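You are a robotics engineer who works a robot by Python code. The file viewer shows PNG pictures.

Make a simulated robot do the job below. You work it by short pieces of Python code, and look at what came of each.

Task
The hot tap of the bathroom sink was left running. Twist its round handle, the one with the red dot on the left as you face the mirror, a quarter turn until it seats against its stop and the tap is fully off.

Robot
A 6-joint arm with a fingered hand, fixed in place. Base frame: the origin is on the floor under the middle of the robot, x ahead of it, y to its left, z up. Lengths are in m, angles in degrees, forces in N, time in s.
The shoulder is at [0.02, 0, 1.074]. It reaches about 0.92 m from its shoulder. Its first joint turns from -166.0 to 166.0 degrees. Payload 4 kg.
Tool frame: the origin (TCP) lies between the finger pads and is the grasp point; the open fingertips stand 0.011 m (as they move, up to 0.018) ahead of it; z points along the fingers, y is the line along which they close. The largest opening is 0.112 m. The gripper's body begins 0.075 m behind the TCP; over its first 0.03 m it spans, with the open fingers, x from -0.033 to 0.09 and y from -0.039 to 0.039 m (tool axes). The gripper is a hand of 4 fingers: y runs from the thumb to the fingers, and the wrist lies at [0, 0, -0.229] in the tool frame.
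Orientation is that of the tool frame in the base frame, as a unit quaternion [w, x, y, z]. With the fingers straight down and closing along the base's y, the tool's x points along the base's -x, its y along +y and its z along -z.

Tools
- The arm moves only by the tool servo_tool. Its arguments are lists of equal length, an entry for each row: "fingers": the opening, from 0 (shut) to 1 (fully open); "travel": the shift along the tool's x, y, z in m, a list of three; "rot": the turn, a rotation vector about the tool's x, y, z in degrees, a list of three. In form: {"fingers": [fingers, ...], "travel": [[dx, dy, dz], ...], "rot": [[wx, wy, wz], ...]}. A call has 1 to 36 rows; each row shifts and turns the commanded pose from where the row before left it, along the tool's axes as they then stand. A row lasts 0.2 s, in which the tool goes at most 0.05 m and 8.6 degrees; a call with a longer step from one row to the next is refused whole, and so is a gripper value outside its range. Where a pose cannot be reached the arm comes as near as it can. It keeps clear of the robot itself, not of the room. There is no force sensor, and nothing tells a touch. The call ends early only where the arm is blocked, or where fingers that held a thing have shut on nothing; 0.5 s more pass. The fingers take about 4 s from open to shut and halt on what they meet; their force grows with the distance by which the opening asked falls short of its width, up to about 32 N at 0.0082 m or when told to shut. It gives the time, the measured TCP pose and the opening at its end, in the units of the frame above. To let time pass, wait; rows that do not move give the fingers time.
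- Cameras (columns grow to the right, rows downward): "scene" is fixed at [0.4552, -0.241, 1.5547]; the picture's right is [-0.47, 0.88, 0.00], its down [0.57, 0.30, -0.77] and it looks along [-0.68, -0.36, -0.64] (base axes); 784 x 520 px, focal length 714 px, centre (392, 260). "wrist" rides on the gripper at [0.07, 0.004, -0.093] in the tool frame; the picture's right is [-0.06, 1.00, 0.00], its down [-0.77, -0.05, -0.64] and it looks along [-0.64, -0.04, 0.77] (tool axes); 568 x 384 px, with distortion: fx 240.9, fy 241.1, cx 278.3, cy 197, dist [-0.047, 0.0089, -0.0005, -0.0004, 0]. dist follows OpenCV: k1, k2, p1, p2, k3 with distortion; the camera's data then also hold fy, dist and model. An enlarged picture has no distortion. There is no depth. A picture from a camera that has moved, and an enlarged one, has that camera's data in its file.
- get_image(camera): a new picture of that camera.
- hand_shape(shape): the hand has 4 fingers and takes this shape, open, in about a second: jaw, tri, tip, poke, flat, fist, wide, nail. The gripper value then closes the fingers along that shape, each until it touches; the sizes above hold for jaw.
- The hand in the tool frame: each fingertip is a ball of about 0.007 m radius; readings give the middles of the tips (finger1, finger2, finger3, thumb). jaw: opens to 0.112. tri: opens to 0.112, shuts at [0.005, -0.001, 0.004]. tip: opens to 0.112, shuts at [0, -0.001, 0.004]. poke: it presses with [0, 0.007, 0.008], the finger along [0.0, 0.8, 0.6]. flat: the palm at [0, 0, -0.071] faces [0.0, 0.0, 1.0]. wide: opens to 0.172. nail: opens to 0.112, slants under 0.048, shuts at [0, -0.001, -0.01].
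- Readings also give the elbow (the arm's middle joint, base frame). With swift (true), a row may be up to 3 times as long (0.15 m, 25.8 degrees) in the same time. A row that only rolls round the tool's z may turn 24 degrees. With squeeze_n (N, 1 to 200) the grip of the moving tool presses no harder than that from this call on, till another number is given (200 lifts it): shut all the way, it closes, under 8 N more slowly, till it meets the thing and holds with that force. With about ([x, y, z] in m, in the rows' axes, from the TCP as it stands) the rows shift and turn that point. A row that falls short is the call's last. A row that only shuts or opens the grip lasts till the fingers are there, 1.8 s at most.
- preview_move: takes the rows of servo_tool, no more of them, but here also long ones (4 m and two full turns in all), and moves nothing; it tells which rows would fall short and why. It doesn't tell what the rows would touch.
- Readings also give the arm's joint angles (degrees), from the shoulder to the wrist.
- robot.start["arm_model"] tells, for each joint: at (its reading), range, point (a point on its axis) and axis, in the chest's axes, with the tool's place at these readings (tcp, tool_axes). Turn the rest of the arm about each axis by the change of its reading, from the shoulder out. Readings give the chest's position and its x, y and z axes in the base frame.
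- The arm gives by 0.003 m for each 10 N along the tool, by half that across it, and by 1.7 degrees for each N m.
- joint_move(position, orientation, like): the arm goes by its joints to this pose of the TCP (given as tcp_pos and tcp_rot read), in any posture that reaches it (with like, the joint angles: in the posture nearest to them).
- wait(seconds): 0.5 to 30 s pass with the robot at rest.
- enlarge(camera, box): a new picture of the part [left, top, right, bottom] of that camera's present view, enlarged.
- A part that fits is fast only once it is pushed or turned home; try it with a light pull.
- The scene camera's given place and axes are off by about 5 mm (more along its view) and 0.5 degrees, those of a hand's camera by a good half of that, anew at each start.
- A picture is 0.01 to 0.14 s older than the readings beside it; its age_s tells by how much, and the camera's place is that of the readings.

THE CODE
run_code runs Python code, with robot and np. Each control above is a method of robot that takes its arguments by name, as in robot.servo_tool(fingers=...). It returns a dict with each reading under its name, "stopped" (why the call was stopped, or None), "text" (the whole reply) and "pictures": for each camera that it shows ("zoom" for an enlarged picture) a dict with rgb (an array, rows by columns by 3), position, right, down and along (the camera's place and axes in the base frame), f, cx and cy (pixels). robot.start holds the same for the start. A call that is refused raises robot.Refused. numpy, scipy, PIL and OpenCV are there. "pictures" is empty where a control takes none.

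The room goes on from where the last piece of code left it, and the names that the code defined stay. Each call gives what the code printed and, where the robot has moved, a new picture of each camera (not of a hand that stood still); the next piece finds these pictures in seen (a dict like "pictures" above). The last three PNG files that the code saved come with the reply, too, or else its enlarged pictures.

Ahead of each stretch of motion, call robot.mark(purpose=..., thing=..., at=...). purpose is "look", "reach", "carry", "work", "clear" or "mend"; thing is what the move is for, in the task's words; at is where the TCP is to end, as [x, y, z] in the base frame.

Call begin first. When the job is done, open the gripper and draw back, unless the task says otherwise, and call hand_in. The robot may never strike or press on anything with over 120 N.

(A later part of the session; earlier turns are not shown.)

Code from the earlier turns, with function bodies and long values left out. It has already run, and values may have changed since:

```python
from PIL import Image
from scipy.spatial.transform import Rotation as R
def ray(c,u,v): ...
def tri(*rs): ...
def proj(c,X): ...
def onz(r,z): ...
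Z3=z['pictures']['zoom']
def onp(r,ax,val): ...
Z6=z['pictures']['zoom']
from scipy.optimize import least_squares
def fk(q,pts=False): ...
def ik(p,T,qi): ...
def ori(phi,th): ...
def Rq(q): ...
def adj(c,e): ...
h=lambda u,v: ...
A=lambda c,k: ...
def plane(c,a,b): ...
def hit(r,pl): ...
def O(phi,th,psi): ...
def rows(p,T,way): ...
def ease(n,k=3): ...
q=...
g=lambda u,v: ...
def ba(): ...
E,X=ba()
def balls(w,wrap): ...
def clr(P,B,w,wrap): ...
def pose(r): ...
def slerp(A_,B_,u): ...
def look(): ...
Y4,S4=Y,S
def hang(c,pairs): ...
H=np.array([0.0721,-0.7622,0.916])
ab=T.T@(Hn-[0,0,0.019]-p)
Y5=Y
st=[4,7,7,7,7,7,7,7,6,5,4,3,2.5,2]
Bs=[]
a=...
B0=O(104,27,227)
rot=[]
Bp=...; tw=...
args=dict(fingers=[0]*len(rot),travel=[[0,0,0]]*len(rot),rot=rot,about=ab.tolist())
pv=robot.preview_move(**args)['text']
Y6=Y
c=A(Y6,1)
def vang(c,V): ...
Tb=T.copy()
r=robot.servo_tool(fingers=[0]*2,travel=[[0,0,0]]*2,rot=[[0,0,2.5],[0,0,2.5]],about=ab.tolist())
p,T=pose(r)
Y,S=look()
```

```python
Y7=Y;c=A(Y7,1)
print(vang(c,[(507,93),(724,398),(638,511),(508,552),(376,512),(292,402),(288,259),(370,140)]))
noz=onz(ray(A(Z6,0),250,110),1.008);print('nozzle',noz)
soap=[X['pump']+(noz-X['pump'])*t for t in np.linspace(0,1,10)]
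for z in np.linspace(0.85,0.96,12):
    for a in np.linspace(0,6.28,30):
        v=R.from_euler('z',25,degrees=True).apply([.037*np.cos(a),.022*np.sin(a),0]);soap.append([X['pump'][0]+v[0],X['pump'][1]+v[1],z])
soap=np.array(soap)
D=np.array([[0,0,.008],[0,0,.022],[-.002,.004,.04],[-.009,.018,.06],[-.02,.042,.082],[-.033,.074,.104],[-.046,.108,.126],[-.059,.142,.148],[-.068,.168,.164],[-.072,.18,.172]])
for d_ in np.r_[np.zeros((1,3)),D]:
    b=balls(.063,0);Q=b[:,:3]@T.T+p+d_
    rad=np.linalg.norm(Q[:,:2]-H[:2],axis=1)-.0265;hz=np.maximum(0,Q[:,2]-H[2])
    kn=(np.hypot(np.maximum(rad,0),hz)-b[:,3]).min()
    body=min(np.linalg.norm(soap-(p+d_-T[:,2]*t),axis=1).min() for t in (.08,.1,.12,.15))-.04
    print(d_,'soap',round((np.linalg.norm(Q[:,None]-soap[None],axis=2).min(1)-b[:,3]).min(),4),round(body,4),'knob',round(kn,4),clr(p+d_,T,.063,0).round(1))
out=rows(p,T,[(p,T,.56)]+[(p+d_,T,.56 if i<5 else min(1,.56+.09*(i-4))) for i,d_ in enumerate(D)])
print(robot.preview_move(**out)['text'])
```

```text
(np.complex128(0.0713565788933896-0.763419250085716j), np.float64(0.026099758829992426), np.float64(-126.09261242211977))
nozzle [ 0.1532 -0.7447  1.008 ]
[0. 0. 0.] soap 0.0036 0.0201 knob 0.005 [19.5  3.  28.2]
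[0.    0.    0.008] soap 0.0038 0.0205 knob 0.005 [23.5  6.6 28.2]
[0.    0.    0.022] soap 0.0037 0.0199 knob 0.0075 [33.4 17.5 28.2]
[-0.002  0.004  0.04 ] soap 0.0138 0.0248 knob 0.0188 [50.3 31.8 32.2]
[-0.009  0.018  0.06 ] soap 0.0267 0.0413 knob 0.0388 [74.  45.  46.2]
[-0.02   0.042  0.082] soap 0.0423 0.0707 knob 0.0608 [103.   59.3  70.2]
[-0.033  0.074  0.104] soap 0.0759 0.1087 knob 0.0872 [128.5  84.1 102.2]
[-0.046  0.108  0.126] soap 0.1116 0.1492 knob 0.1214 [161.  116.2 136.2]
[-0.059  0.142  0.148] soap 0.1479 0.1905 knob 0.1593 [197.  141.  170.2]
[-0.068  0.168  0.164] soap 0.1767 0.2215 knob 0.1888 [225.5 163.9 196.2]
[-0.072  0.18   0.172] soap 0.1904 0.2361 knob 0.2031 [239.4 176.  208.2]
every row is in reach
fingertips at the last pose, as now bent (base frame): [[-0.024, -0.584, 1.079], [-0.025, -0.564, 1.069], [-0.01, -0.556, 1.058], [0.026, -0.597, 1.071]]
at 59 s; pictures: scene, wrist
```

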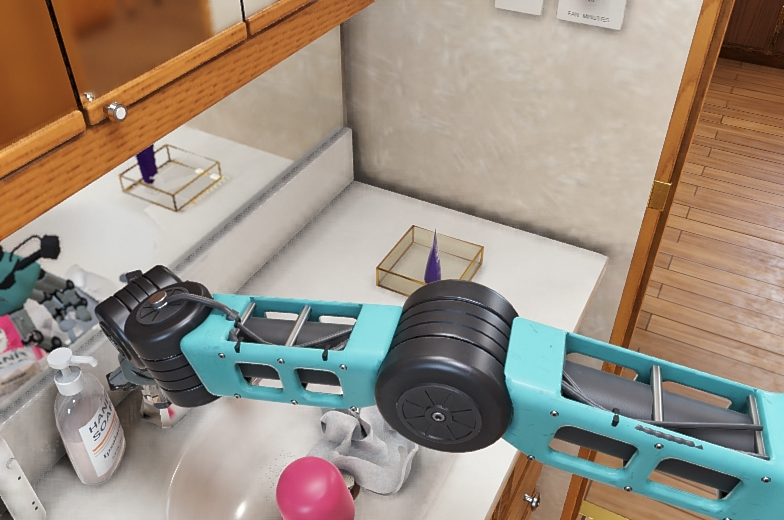

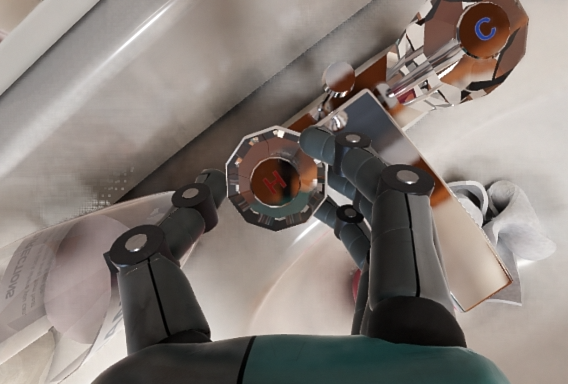

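```python
D[0]=[0,.001,.008];D[1]=[-.001,.003,.022];D[2]=[-.004,.008,.04]
out=rows(p,T,[(p,T,.545),(p,T,.545)]+[(p+d_,T,.545 if i<5 else min(1,.55+.09*(i-4))) for i,d_ in enumerate(D)])
for k in (0,1): out['travel'][k]=[0,0,0]
out['rot']=[[0,0,0]]*len(out['rot'])
robot.mark(purpose='clear',thing='hot tap handle',at=(p+D[-1]).tolist())
r=robot.servo_tool(**out);print(r['text'])
F1=robot.enlarge(camera='scene',box=[110,290,290,440])['pictures']['zoom'];Image.fromarray(F1['rgb']).save('f1.png')
F2=robot.enlarge(camera='scene',box=[115,340,215,430])['pictures']['zoom'];Image.fromarray(F2['rgb']).save('f2.png')
F3=robot.enlarge(camera='scene',box=[0,320,200,520])['pictures']['zoom'];Image.fromarray(F3['rgb']).save('f3.png')
```

```text
clock: 63.3
tcp_pos: [-0.0, -0.5787, 1.0747]
tcp_rot: [-0.235, -0.457, 0.848, -0.13]
width: 0.0918
shape: jaw
fingertips: [[0.0189, 0.0563, 0.0049], [0.0003, 0.056, 0.0053], [-0.0192, 0.0559, 0.0048], [-0.0001, -0.0565, 0.0028]]
joint angles: [81.0, 27.6, 0.0, 95.5, 23.5, 30.5, 115.6]
elbow: [0.0497, -0.2065, 1.4016]
joints allow a turn about the tool's z of: [50.0, -280.0]
chest position: [0.0002, 0.0, 1.0751]
chest axes: [[1.0, 0.0, 0.0], [0.0, 1.0, -0.0001], [0.0, 0.0001, 1.0]]
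at 65 s; pictures: scene, wrist, f1.png, f2.png, f3.png
```

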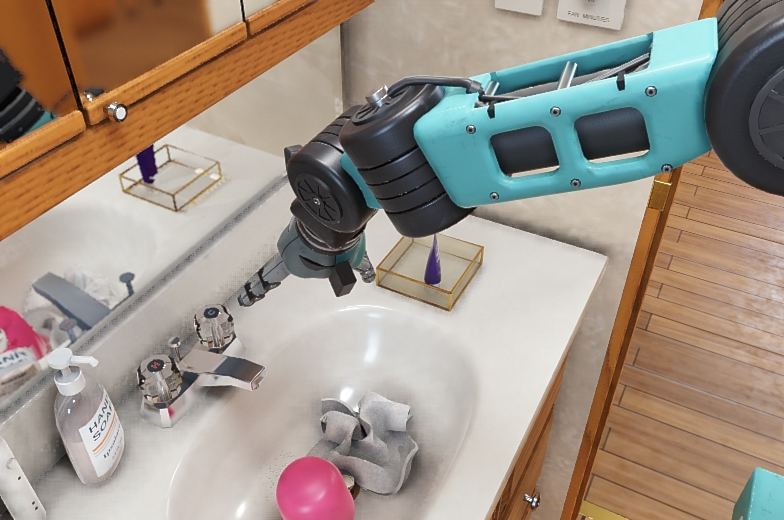

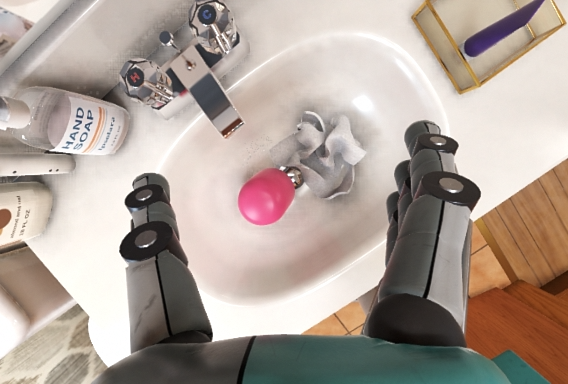

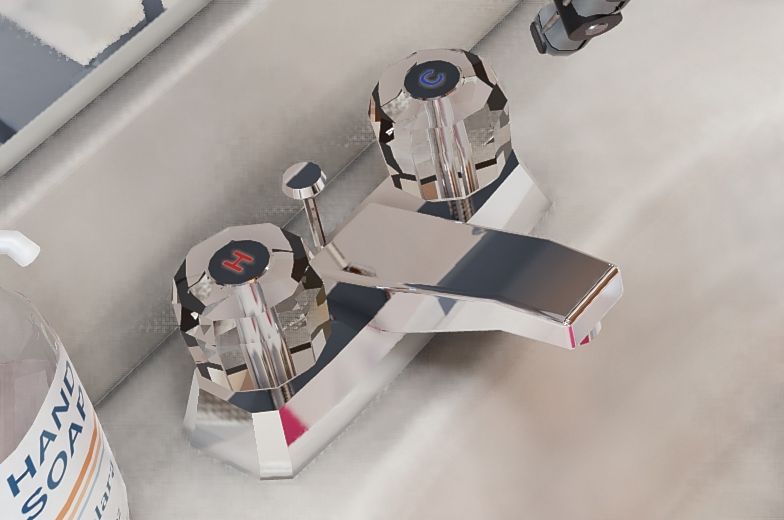

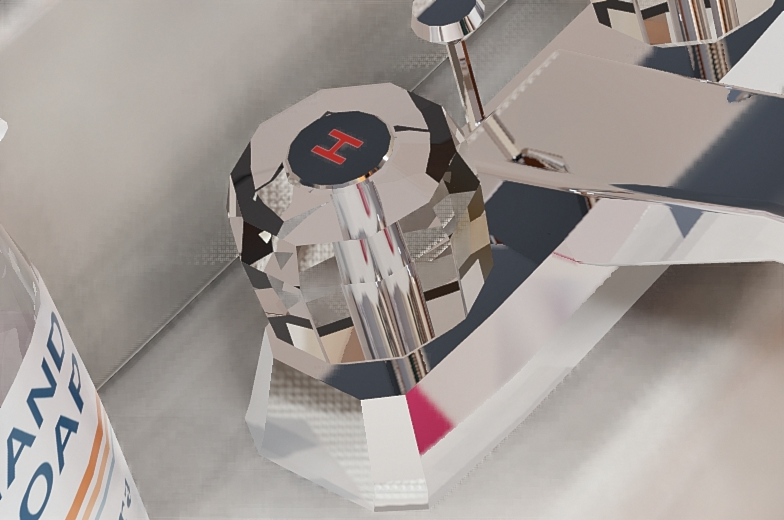

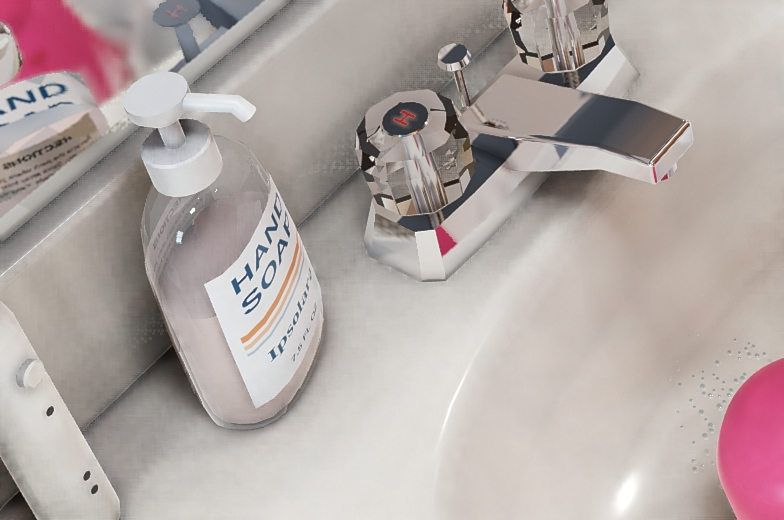

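```python
c=A(F2,0)
for a,b in (((331,131),(361,144)),((313,149),(344,162))):
    d=onz(ray(c,*b),H[2])-onz(ray(c,*a),H[2]);print('H stroke',np.degrees(np.arctan2(d[1],d[0])))
ims=[robot.enlarge(camera='scene',box=[210,360,330,480])['pictures']['zoom']['rgb'][::2,::2] for i in range(4)]
Image.fromarray(np.vstack([np.hstack(ims[:2]),np.hstack(ims[2:])])).save('drip.png')
F=robot.enlarge(camera='wrist',box=[100,0,260,140])['pictures']['zoom'];Image.fromarray(F['rgb']).resize((1136,766),Image.LANCZOS).save('fw.png')
```

```text
H stroke 91.39412158630525
H stroke 92.17693987325742
at 70 s; pictures: drip.png, fw.png
```

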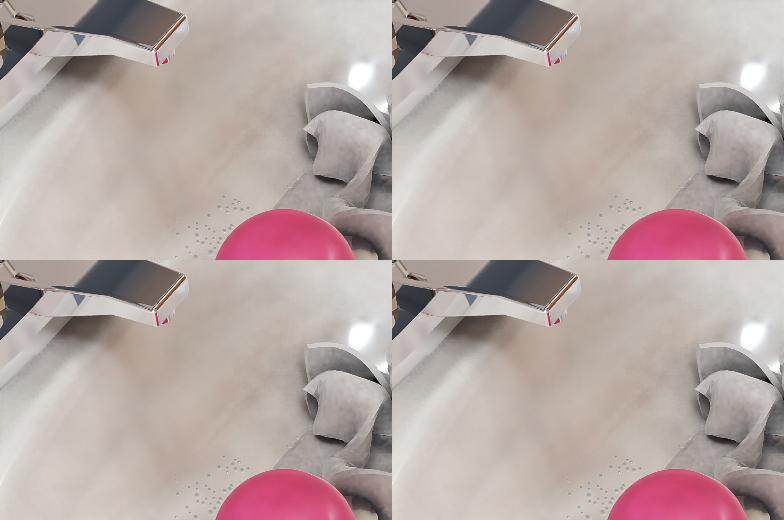

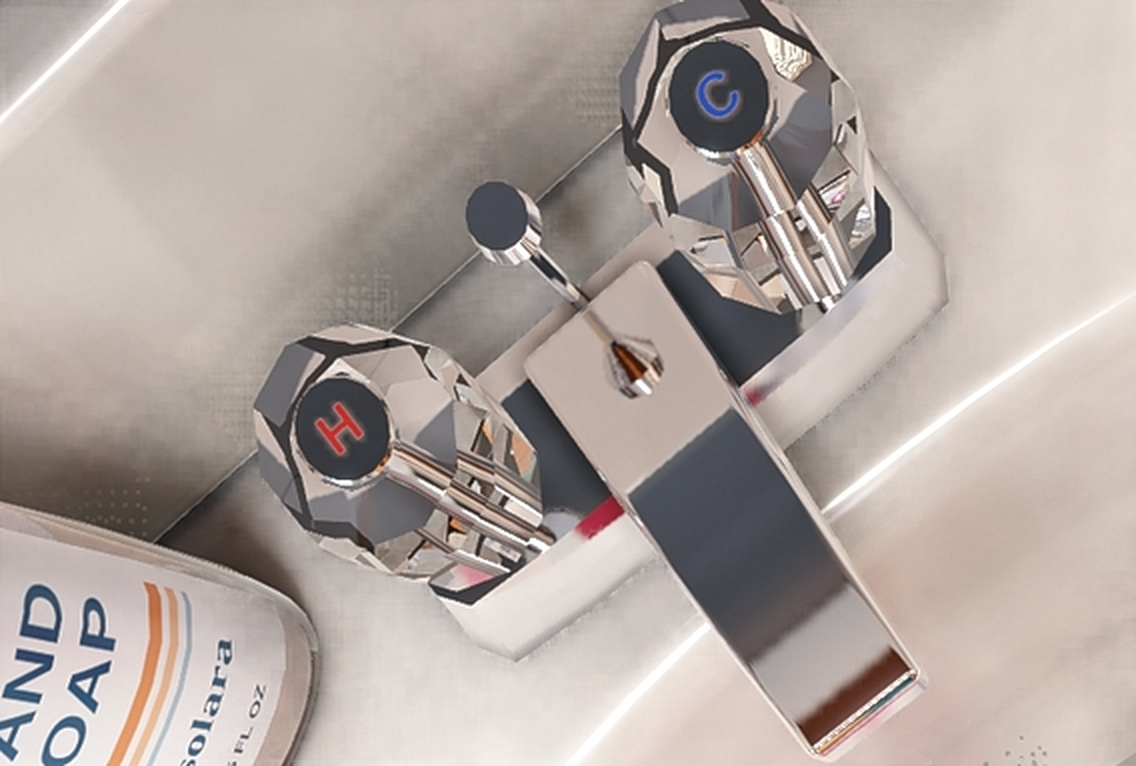

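```python
from scipy.ndimage import map_coordinates,gaussian_filter
def samp(c,ang,dx=0,dy=0):
    cc=A(c,0);C0=onz(ray(cc,339,148),0.9168);gx,gy=np.meshgrid(np.linspace(-.007,.007,71),np.linspace(-.007,.007,71));m=np.hypot(gx,gy)<.0075
    z=(gx+1j*gy)[m]*np.exp(1j*np.radians(ang))+(dx+1j*dy)/1000
    uv=proj(cc,C0+np.c_[z.real,z.imag,0*z.real]);im=c['rgb'].astype(float);red=gaussian_filter(im[...,0]-im[...,2],1)
    v=map_coordinates(red,uv[::-1],order=1);return (v-v.mean())/v.std()
ref=samp(Z3,0)
f=least_squares(lambda x:samp(F2,*x)-ref,[-88,0.01,0.01]);print(f.x,np.sqrt(np.mean(f.fun**2)))
```

```text
[-90.3125   0.0988  -0.9527] 0.08170115047216969
at 70 s; pictures: none, as the robot has not moved
```

Request:
hand_in()

```text
Handed in.
```

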